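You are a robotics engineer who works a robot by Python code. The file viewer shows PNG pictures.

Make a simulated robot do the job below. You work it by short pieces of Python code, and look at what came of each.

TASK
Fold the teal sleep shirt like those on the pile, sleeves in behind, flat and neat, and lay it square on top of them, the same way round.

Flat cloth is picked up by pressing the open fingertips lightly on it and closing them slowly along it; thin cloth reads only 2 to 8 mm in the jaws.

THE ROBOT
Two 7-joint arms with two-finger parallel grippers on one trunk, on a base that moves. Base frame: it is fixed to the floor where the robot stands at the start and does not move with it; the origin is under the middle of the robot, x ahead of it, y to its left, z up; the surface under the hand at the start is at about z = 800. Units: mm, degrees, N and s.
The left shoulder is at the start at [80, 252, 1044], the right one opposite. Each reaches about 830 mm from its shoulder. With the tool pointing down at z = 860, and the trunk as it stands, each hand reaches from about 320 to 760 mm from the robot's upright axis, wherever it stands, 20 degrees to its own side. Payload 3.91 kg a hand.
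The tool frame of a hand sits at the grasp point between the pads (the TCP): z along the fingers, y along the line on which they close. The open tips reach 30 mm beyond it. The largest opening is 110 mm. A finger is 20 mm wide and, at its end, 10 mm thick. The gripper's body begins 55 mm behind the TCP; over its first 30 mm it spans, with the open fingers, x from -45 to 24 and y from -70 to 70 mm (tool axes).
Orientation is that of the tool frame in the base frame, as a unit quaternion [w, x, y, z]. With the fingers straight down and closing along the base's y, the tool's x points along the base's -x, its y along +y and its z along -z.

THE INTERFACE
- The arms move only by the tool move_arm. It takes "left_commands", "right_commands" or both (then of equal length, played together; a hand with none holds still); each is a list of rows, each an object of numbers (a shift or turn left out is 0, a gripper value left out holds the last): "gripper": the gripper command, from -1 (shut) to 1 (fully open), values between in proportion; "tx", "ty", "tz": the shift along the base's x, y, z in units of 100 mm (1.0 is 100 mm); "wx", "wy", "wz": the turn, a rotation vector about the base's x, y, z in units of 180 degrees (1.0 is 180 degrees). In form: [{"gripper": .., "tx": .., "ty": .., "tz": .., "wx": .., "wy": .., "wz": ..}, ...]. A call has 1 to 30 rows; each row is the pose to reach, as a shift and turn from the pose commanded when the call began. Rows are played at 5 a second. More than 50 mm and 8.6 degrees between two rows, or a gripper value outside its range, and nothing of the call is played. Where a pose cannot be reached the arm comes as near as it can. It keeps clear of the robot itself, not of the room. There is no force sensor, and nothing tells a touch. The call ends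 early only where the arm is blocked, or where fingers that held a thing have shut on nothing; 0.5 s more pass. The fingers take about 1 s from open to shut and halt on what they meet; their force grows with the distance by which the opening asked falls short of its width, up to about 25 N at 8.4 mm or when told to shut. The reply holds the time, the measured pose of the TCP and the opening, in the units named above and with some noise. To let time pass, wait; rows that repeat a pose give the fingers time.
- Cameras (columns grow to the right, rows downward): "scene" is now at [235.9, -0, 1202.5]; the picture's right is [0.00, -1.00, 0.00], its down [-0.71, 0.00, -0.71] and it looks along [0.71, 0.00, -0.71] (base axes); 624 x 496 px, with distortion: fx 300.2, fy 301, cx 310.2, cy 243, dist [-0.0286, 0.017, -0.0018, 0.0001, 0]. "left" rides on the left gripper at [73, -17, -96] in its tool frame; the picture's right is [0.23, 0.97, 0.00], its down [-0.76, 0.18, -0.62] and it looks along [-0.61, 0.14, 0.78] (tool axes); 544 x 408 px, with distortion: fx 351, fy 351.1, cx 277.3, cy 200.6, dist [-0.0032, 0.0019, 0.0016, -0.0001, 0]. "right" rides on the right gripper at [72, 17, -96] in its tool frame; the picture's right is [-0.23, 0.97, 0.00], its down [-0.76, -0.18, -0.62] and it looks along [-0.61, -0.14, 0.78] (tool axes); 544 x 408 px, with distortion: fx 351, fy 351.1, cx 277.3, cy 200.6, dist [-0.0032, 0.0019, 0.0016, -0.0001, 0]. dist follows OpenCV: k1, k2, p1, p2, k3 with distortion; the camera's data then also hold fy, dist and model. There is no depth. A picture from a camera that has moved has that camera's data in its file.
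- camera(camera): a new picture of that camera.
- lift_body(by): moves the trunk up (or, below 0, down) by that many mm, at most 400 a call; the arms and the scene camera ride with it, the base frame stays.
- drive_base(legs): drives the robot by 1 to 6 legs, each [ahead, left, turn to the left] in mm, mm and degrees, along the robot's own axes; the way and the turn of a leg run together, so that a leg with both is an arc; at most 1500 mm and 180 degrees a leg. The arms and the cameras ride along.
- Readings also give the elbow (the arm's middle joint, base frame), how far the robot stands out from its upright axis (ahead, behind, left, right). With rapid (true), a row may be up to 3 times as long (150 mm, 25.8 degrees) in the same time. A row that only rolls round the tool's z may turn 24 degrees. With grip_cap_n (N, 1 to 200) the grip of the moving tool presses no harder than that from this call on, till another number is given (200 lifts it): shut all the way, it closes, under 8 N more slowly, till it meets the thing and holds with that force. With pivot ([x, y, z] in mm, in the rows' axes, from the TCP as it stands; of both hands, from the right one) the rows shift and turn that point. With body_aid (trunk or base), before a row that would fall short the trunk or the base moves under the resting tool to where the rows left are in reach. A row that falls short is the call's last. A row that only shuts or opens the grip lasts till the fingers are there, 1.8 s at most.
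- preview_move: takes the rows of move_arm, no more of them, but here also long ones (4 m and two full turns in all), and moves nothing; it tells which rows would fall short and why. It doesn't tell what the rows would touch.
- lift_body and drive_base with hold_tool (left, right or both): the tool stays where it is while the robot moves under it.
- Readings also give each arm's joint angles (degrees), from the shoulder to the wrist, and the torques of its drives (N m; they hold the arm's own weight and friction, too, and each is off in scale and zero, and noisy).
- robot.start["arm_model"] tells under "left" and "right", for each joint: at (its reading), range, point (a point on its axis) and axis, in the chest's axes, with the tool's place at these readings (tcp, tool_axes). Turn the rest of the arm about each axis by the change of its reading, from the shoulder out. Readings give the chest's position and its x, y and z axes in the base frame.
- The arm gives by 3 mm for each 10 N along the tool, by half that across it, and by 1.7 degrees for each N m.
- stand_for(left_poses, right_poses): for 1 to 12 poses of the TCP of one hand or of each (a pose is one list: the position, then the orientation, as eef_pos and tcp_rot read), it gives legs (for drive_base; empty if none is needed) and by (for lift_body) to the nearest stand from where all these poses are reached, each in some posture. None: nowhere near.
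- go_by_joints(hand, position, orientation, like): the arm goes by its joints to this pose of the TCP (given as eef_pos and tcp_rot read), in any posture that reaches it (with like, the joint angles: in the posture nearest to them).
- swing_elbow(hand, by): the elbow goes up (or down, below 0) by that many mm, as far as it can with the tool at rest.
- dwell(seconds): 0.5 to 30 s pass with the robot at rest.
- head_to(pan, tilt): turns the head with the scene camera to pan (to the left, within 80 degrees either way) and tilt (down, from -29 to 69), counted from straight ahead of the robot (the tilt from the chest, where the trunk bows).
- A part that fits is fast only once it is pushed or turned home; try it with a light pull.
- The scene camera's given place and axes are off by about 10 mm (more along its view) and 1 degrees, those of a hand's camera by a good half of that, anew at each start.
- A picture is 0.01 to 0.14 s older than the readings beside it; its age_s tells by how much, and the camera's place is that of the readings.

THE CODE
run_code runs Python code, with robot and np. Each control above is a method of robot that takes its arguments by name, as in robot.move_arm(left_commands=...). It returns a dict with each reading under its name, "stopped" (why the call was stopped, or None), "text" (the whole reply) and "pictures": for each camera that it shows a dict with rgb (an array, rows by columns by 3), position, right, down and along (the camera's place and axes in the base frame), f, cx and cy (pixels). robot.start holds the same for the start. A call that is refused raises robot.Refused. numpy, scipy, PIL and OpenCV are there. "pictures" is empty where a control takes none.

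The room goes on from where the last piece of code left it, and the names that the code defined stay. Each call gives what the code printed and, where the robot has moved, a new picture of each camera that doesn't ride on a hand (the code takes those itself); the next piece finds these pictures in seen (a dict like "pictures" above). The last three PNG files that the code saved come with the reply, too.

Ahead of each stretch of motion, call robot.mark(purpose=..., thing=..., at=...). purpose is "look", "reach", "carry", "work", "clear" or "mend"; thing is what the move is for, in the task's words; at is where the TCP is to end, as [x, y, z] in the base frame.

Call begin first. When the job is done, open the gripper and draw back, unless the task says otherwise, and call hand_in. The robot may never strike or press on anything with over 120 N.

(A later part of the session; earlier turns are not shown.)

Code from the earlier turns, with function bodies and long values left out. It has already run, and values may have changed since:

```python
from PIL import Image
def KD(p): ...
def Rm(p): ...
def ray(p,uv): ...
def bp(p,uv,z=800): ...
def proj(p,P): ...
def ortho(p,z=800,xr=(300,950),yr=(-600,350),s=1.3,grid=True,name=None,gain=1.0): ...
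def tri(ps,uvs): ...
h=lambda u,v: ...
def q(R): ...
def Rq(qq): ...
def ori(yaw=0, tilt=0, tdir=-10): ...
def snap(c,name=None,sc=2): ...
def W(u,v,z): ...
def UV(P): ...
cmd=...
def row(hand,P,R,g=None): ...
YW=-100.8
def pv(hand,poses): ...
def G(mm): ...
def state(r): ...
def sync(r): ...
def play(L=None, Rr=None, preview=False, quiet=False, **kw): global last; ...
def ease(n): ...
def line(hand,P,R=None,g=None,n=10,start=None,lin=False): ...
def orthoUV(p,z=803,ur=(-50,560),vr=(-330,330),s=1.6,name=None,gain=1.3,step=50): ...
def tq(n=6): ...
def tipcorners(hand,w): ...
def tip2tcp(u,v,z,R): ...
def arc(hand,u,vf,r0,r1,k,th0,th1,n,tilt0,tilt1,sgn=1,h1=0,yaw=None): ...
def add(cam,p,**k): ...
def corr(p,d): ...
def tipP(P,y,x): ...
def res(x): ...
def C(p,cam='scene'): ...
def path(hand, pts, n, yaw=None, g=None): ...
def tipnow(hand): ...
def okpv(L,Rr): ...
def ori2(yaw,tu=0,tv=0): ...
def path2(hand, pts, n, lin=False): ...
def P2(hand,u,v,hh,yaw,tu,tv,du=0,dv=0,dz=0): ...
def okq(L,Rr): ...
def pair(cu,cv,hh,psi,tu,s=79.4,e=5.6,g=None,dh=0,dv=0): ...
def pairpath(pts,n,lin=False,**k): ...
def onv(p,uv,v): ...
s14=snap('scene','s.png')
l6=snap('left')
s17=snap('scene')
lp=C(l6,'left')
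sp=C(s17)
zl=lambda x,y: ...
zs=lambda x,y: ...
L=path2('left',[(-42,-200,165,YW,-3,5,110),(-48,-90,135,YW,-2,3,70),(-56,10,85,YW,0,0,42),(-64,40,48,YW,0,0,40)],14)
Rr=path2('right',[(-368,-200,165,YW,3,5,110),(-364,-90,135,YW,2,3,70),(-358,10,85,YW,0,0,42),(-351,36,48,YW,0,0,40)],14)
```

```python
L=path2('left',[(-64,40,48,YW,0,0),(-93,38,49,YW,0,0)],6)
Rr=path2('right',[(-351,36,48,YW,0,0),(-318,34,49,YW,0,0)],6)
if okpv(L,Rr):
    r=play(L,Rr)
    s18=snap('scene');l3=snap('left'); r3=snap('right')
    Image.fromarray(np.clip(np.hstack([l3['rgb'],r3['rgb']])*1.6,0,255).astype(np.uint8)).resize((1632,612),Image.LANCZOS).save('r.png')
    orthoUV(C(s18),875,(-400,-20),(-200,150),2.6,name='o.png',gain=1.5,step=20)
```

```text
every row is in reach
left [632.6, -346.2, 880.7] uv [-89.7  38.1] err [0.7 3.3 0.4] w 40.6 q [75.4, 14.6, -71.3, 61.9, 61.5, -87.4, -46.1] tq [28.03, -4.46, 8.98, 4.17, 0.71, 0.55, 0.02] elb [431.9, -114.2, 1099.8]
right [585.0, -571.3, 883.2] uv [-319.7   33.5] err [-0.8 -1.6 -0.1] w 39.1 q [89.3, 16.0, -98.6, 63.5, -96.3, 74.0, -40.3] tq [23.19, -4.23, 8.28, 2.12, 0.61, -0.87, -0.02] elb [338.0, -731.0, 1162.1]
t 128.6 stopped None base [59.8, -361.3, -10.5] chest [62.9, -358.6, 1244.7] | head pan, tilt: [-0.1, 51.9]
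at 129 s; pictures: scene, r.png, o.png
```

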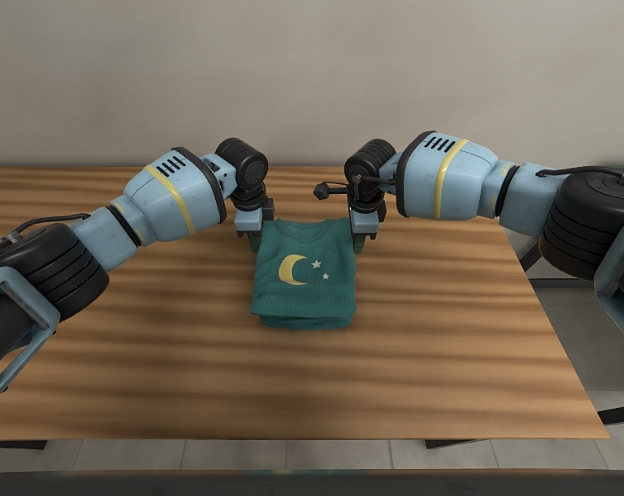

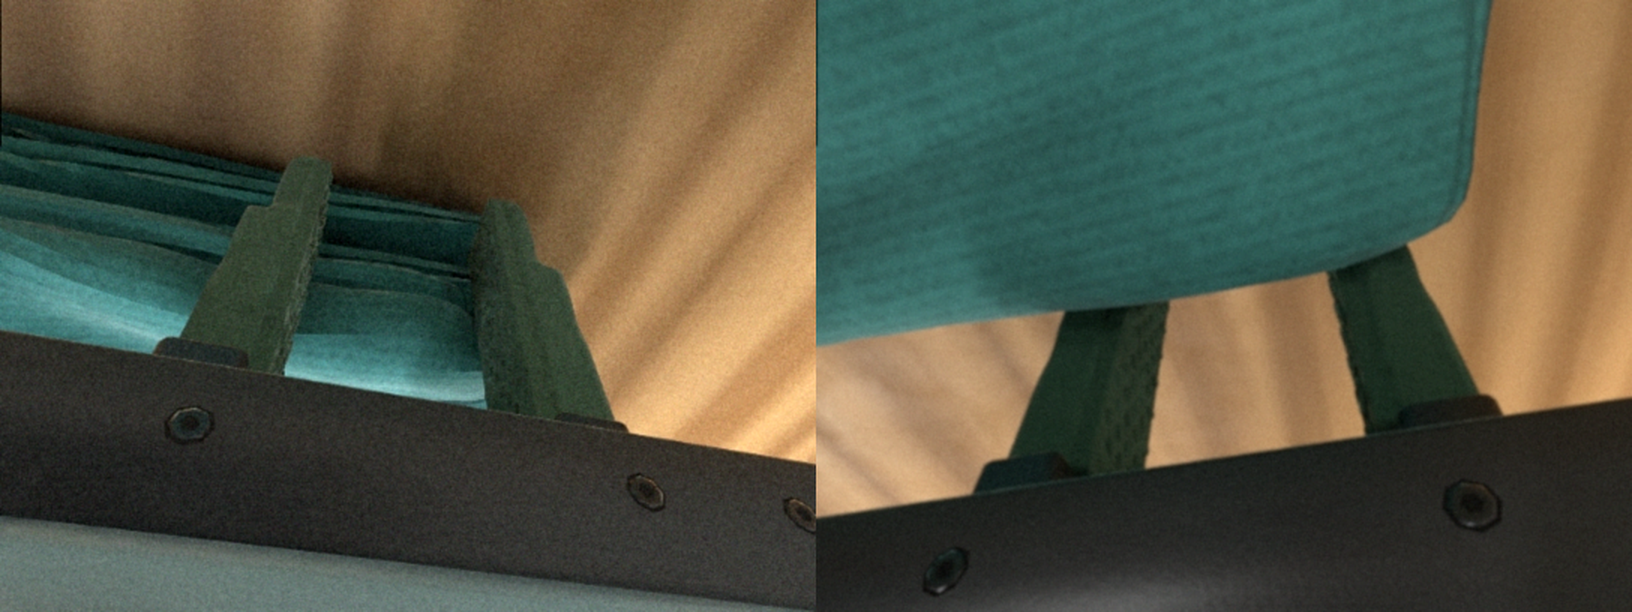

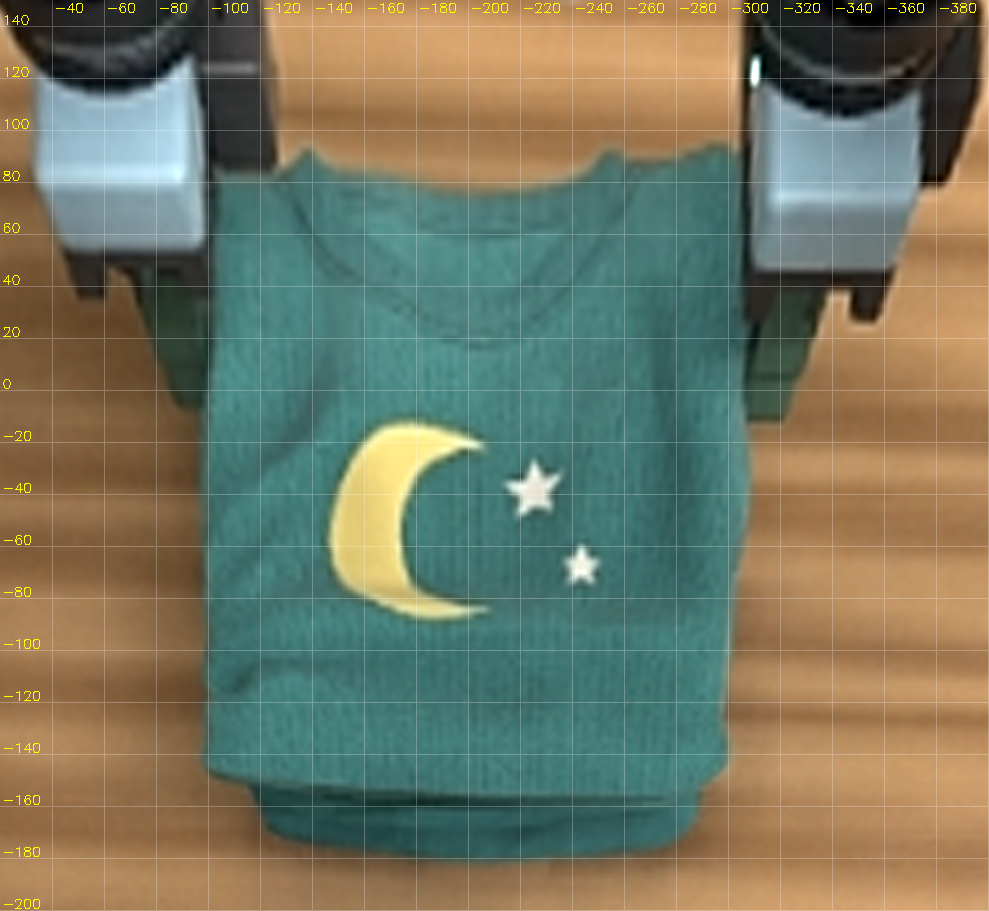

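```python
L=path2('left',[(-93,38,49,YW,0,0,40),(-72,38,49,YW,0,0,40),(-45,30,70,YW,0,0,55),(-25,-10,125,YW,0,0,85),(-15,-50,170,YW,0,0,110)],14)
Rr=path2('right',[(-318,34,49,YW,0,0,40),(-341,34,49,YW,0,0,40),(-372,26,70,YW,0,0,55),(-405,-10,125,YW,0,0,85),(-425,-50,170,YW,0,0,110)],14)
if okpv(L,Rr):
    robot.mark(purpose='clear',thing='folded teal sleep shirt on the pile',at=L[-1][0].tolist())
    r=play(L,Rr)
    s19=snap('scene');l7=snap('left')
    Image.fromarray(np.clip(l7['rgb']*1.5,0,255).astype(np.uint8)).resize((1360,1020),Image.LANCZOS).save('r.png')
    Image.fromarray(np.clip(s19['rgb'][200:340,240:380]*1.6,0,255).astype(np.uint8)).resize((1120,1120),Image.LANCZOS).save('z2.png')
    Image.fromarray(np.hstack([orthoUV(C(s19),876,(-350,-60),(-200,130),2.4,gain=1.5,step=20),orthoUV(C(s14),857,(-350,-60),(-200,130),2.4,gain=1.5,step=20)])).save('o.png')
```

```text
every row is in reach
left [560.0, -255.6, 1001.3] uv [-14.3 -50.2] err [-0.1  0.8  0. ] w 109.6 q [77.4, 37.0, -65.1, 100.3, 71.9, -102.2, -33.1] tq [24.11, 1.95, 11.04, 2.53, 0.15, -0.14, 0.0] elb [418.0, 12.9, 1135.0]
right [483.3, -658.2, 1005.3] uv [-424.1  -50.1] err [0.1 0.9 1. ] w 109.9 q [101.2, 43.5, -96.6, 101.1, -91.9, 83.0, -32.2] tq [19.19, -0.71, 8.58, -0.34, 0.08, 0.04, -0.01] elb [254.0, -861.9, 1234.1]
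t 132.1 stopped None base [59.8, -361.3, -10.5] chest [62.6, -358.6, 1245.6] | head pan, tilt: [-0.1, 51.9]
at 132 s; pictures: scene, r.png, z2.png, o.png
```

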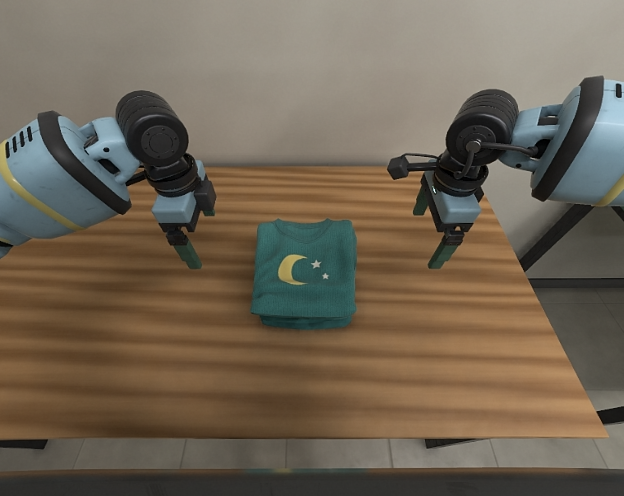

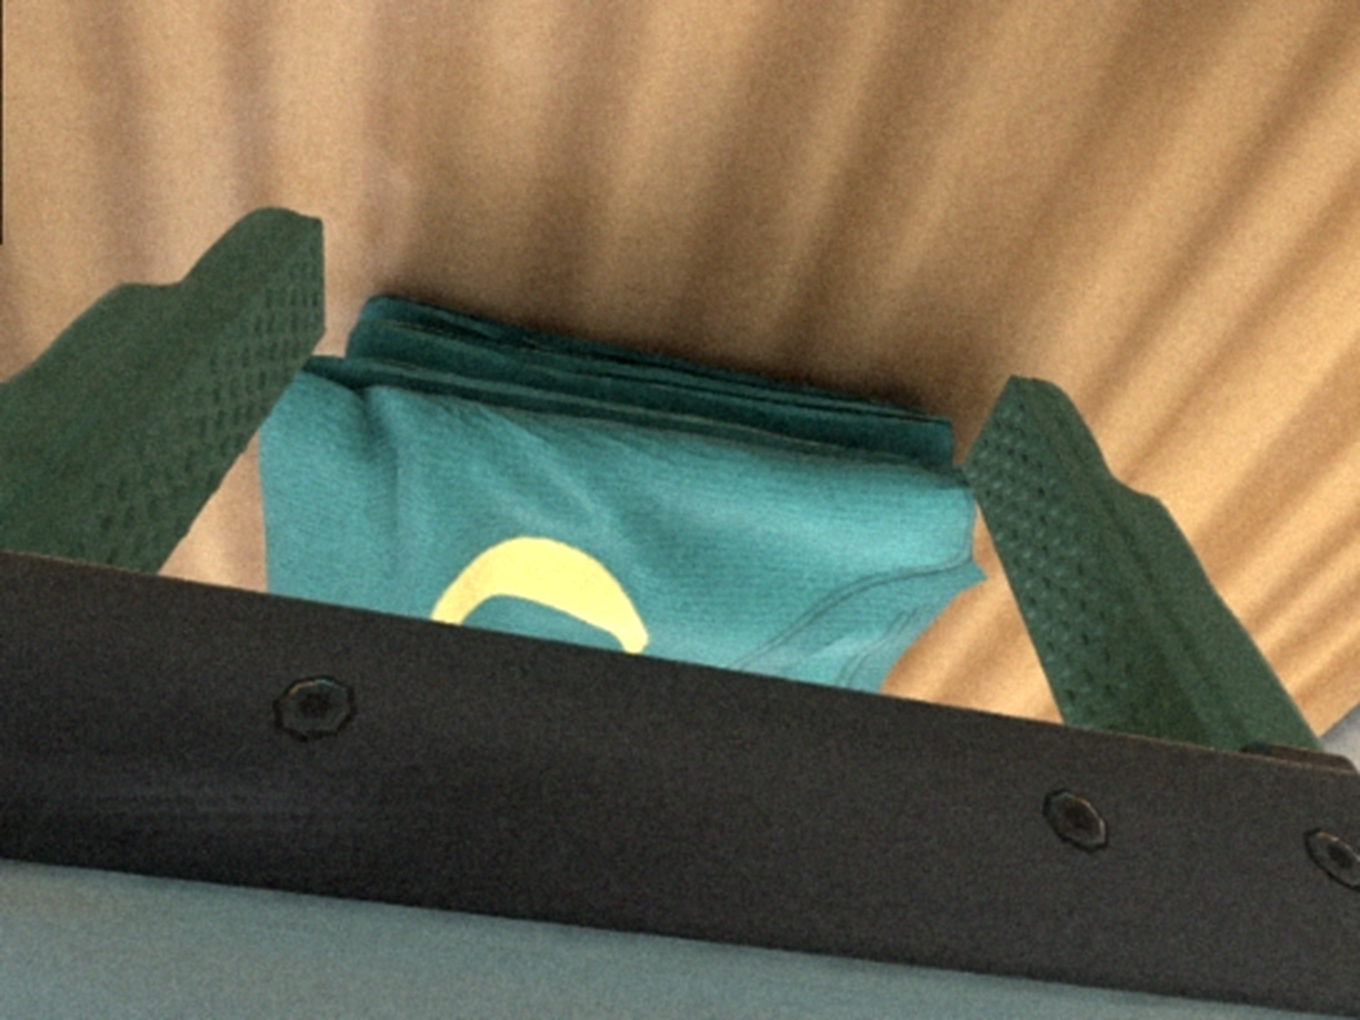

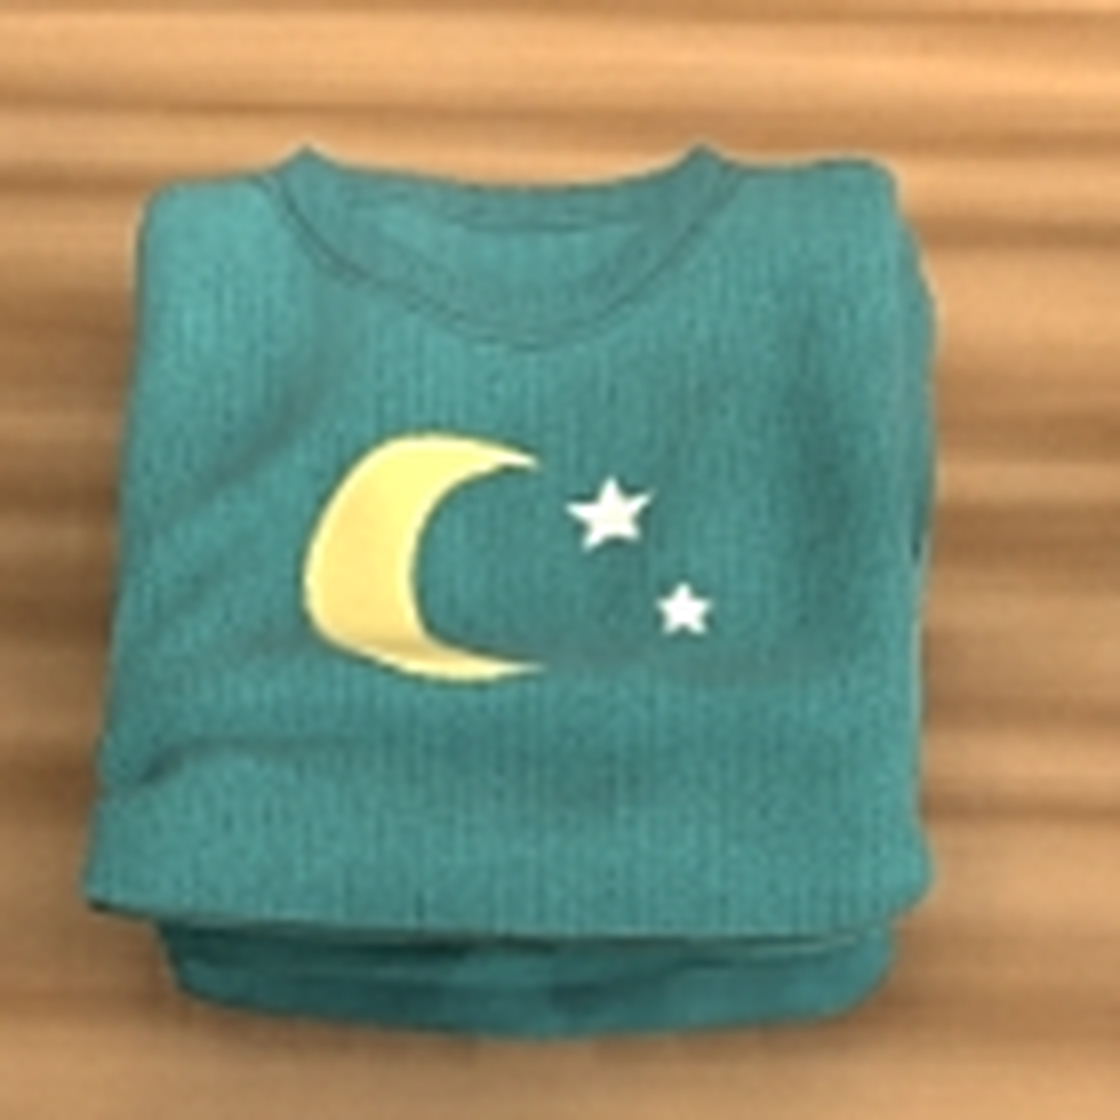

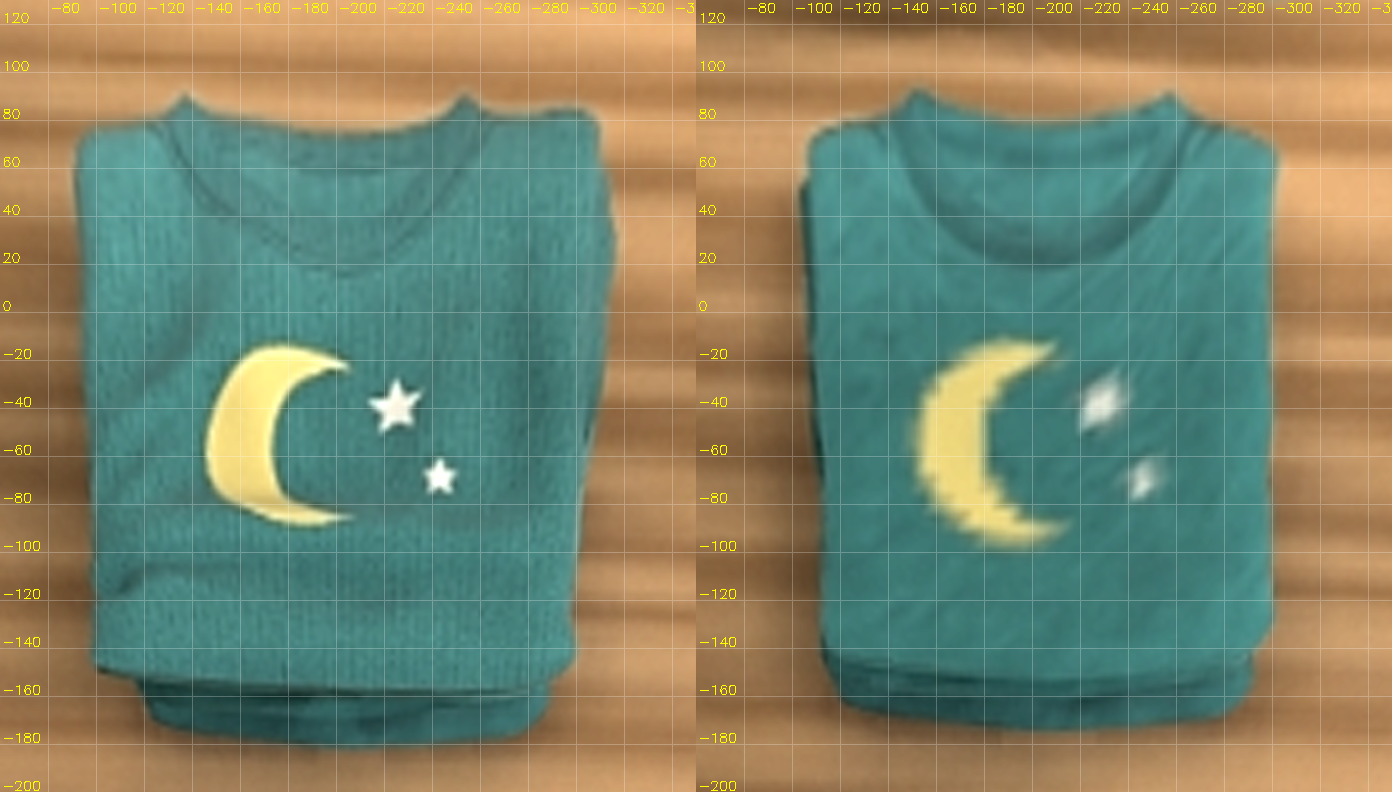

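Request:
hand_in()

```text
Handed in.
```

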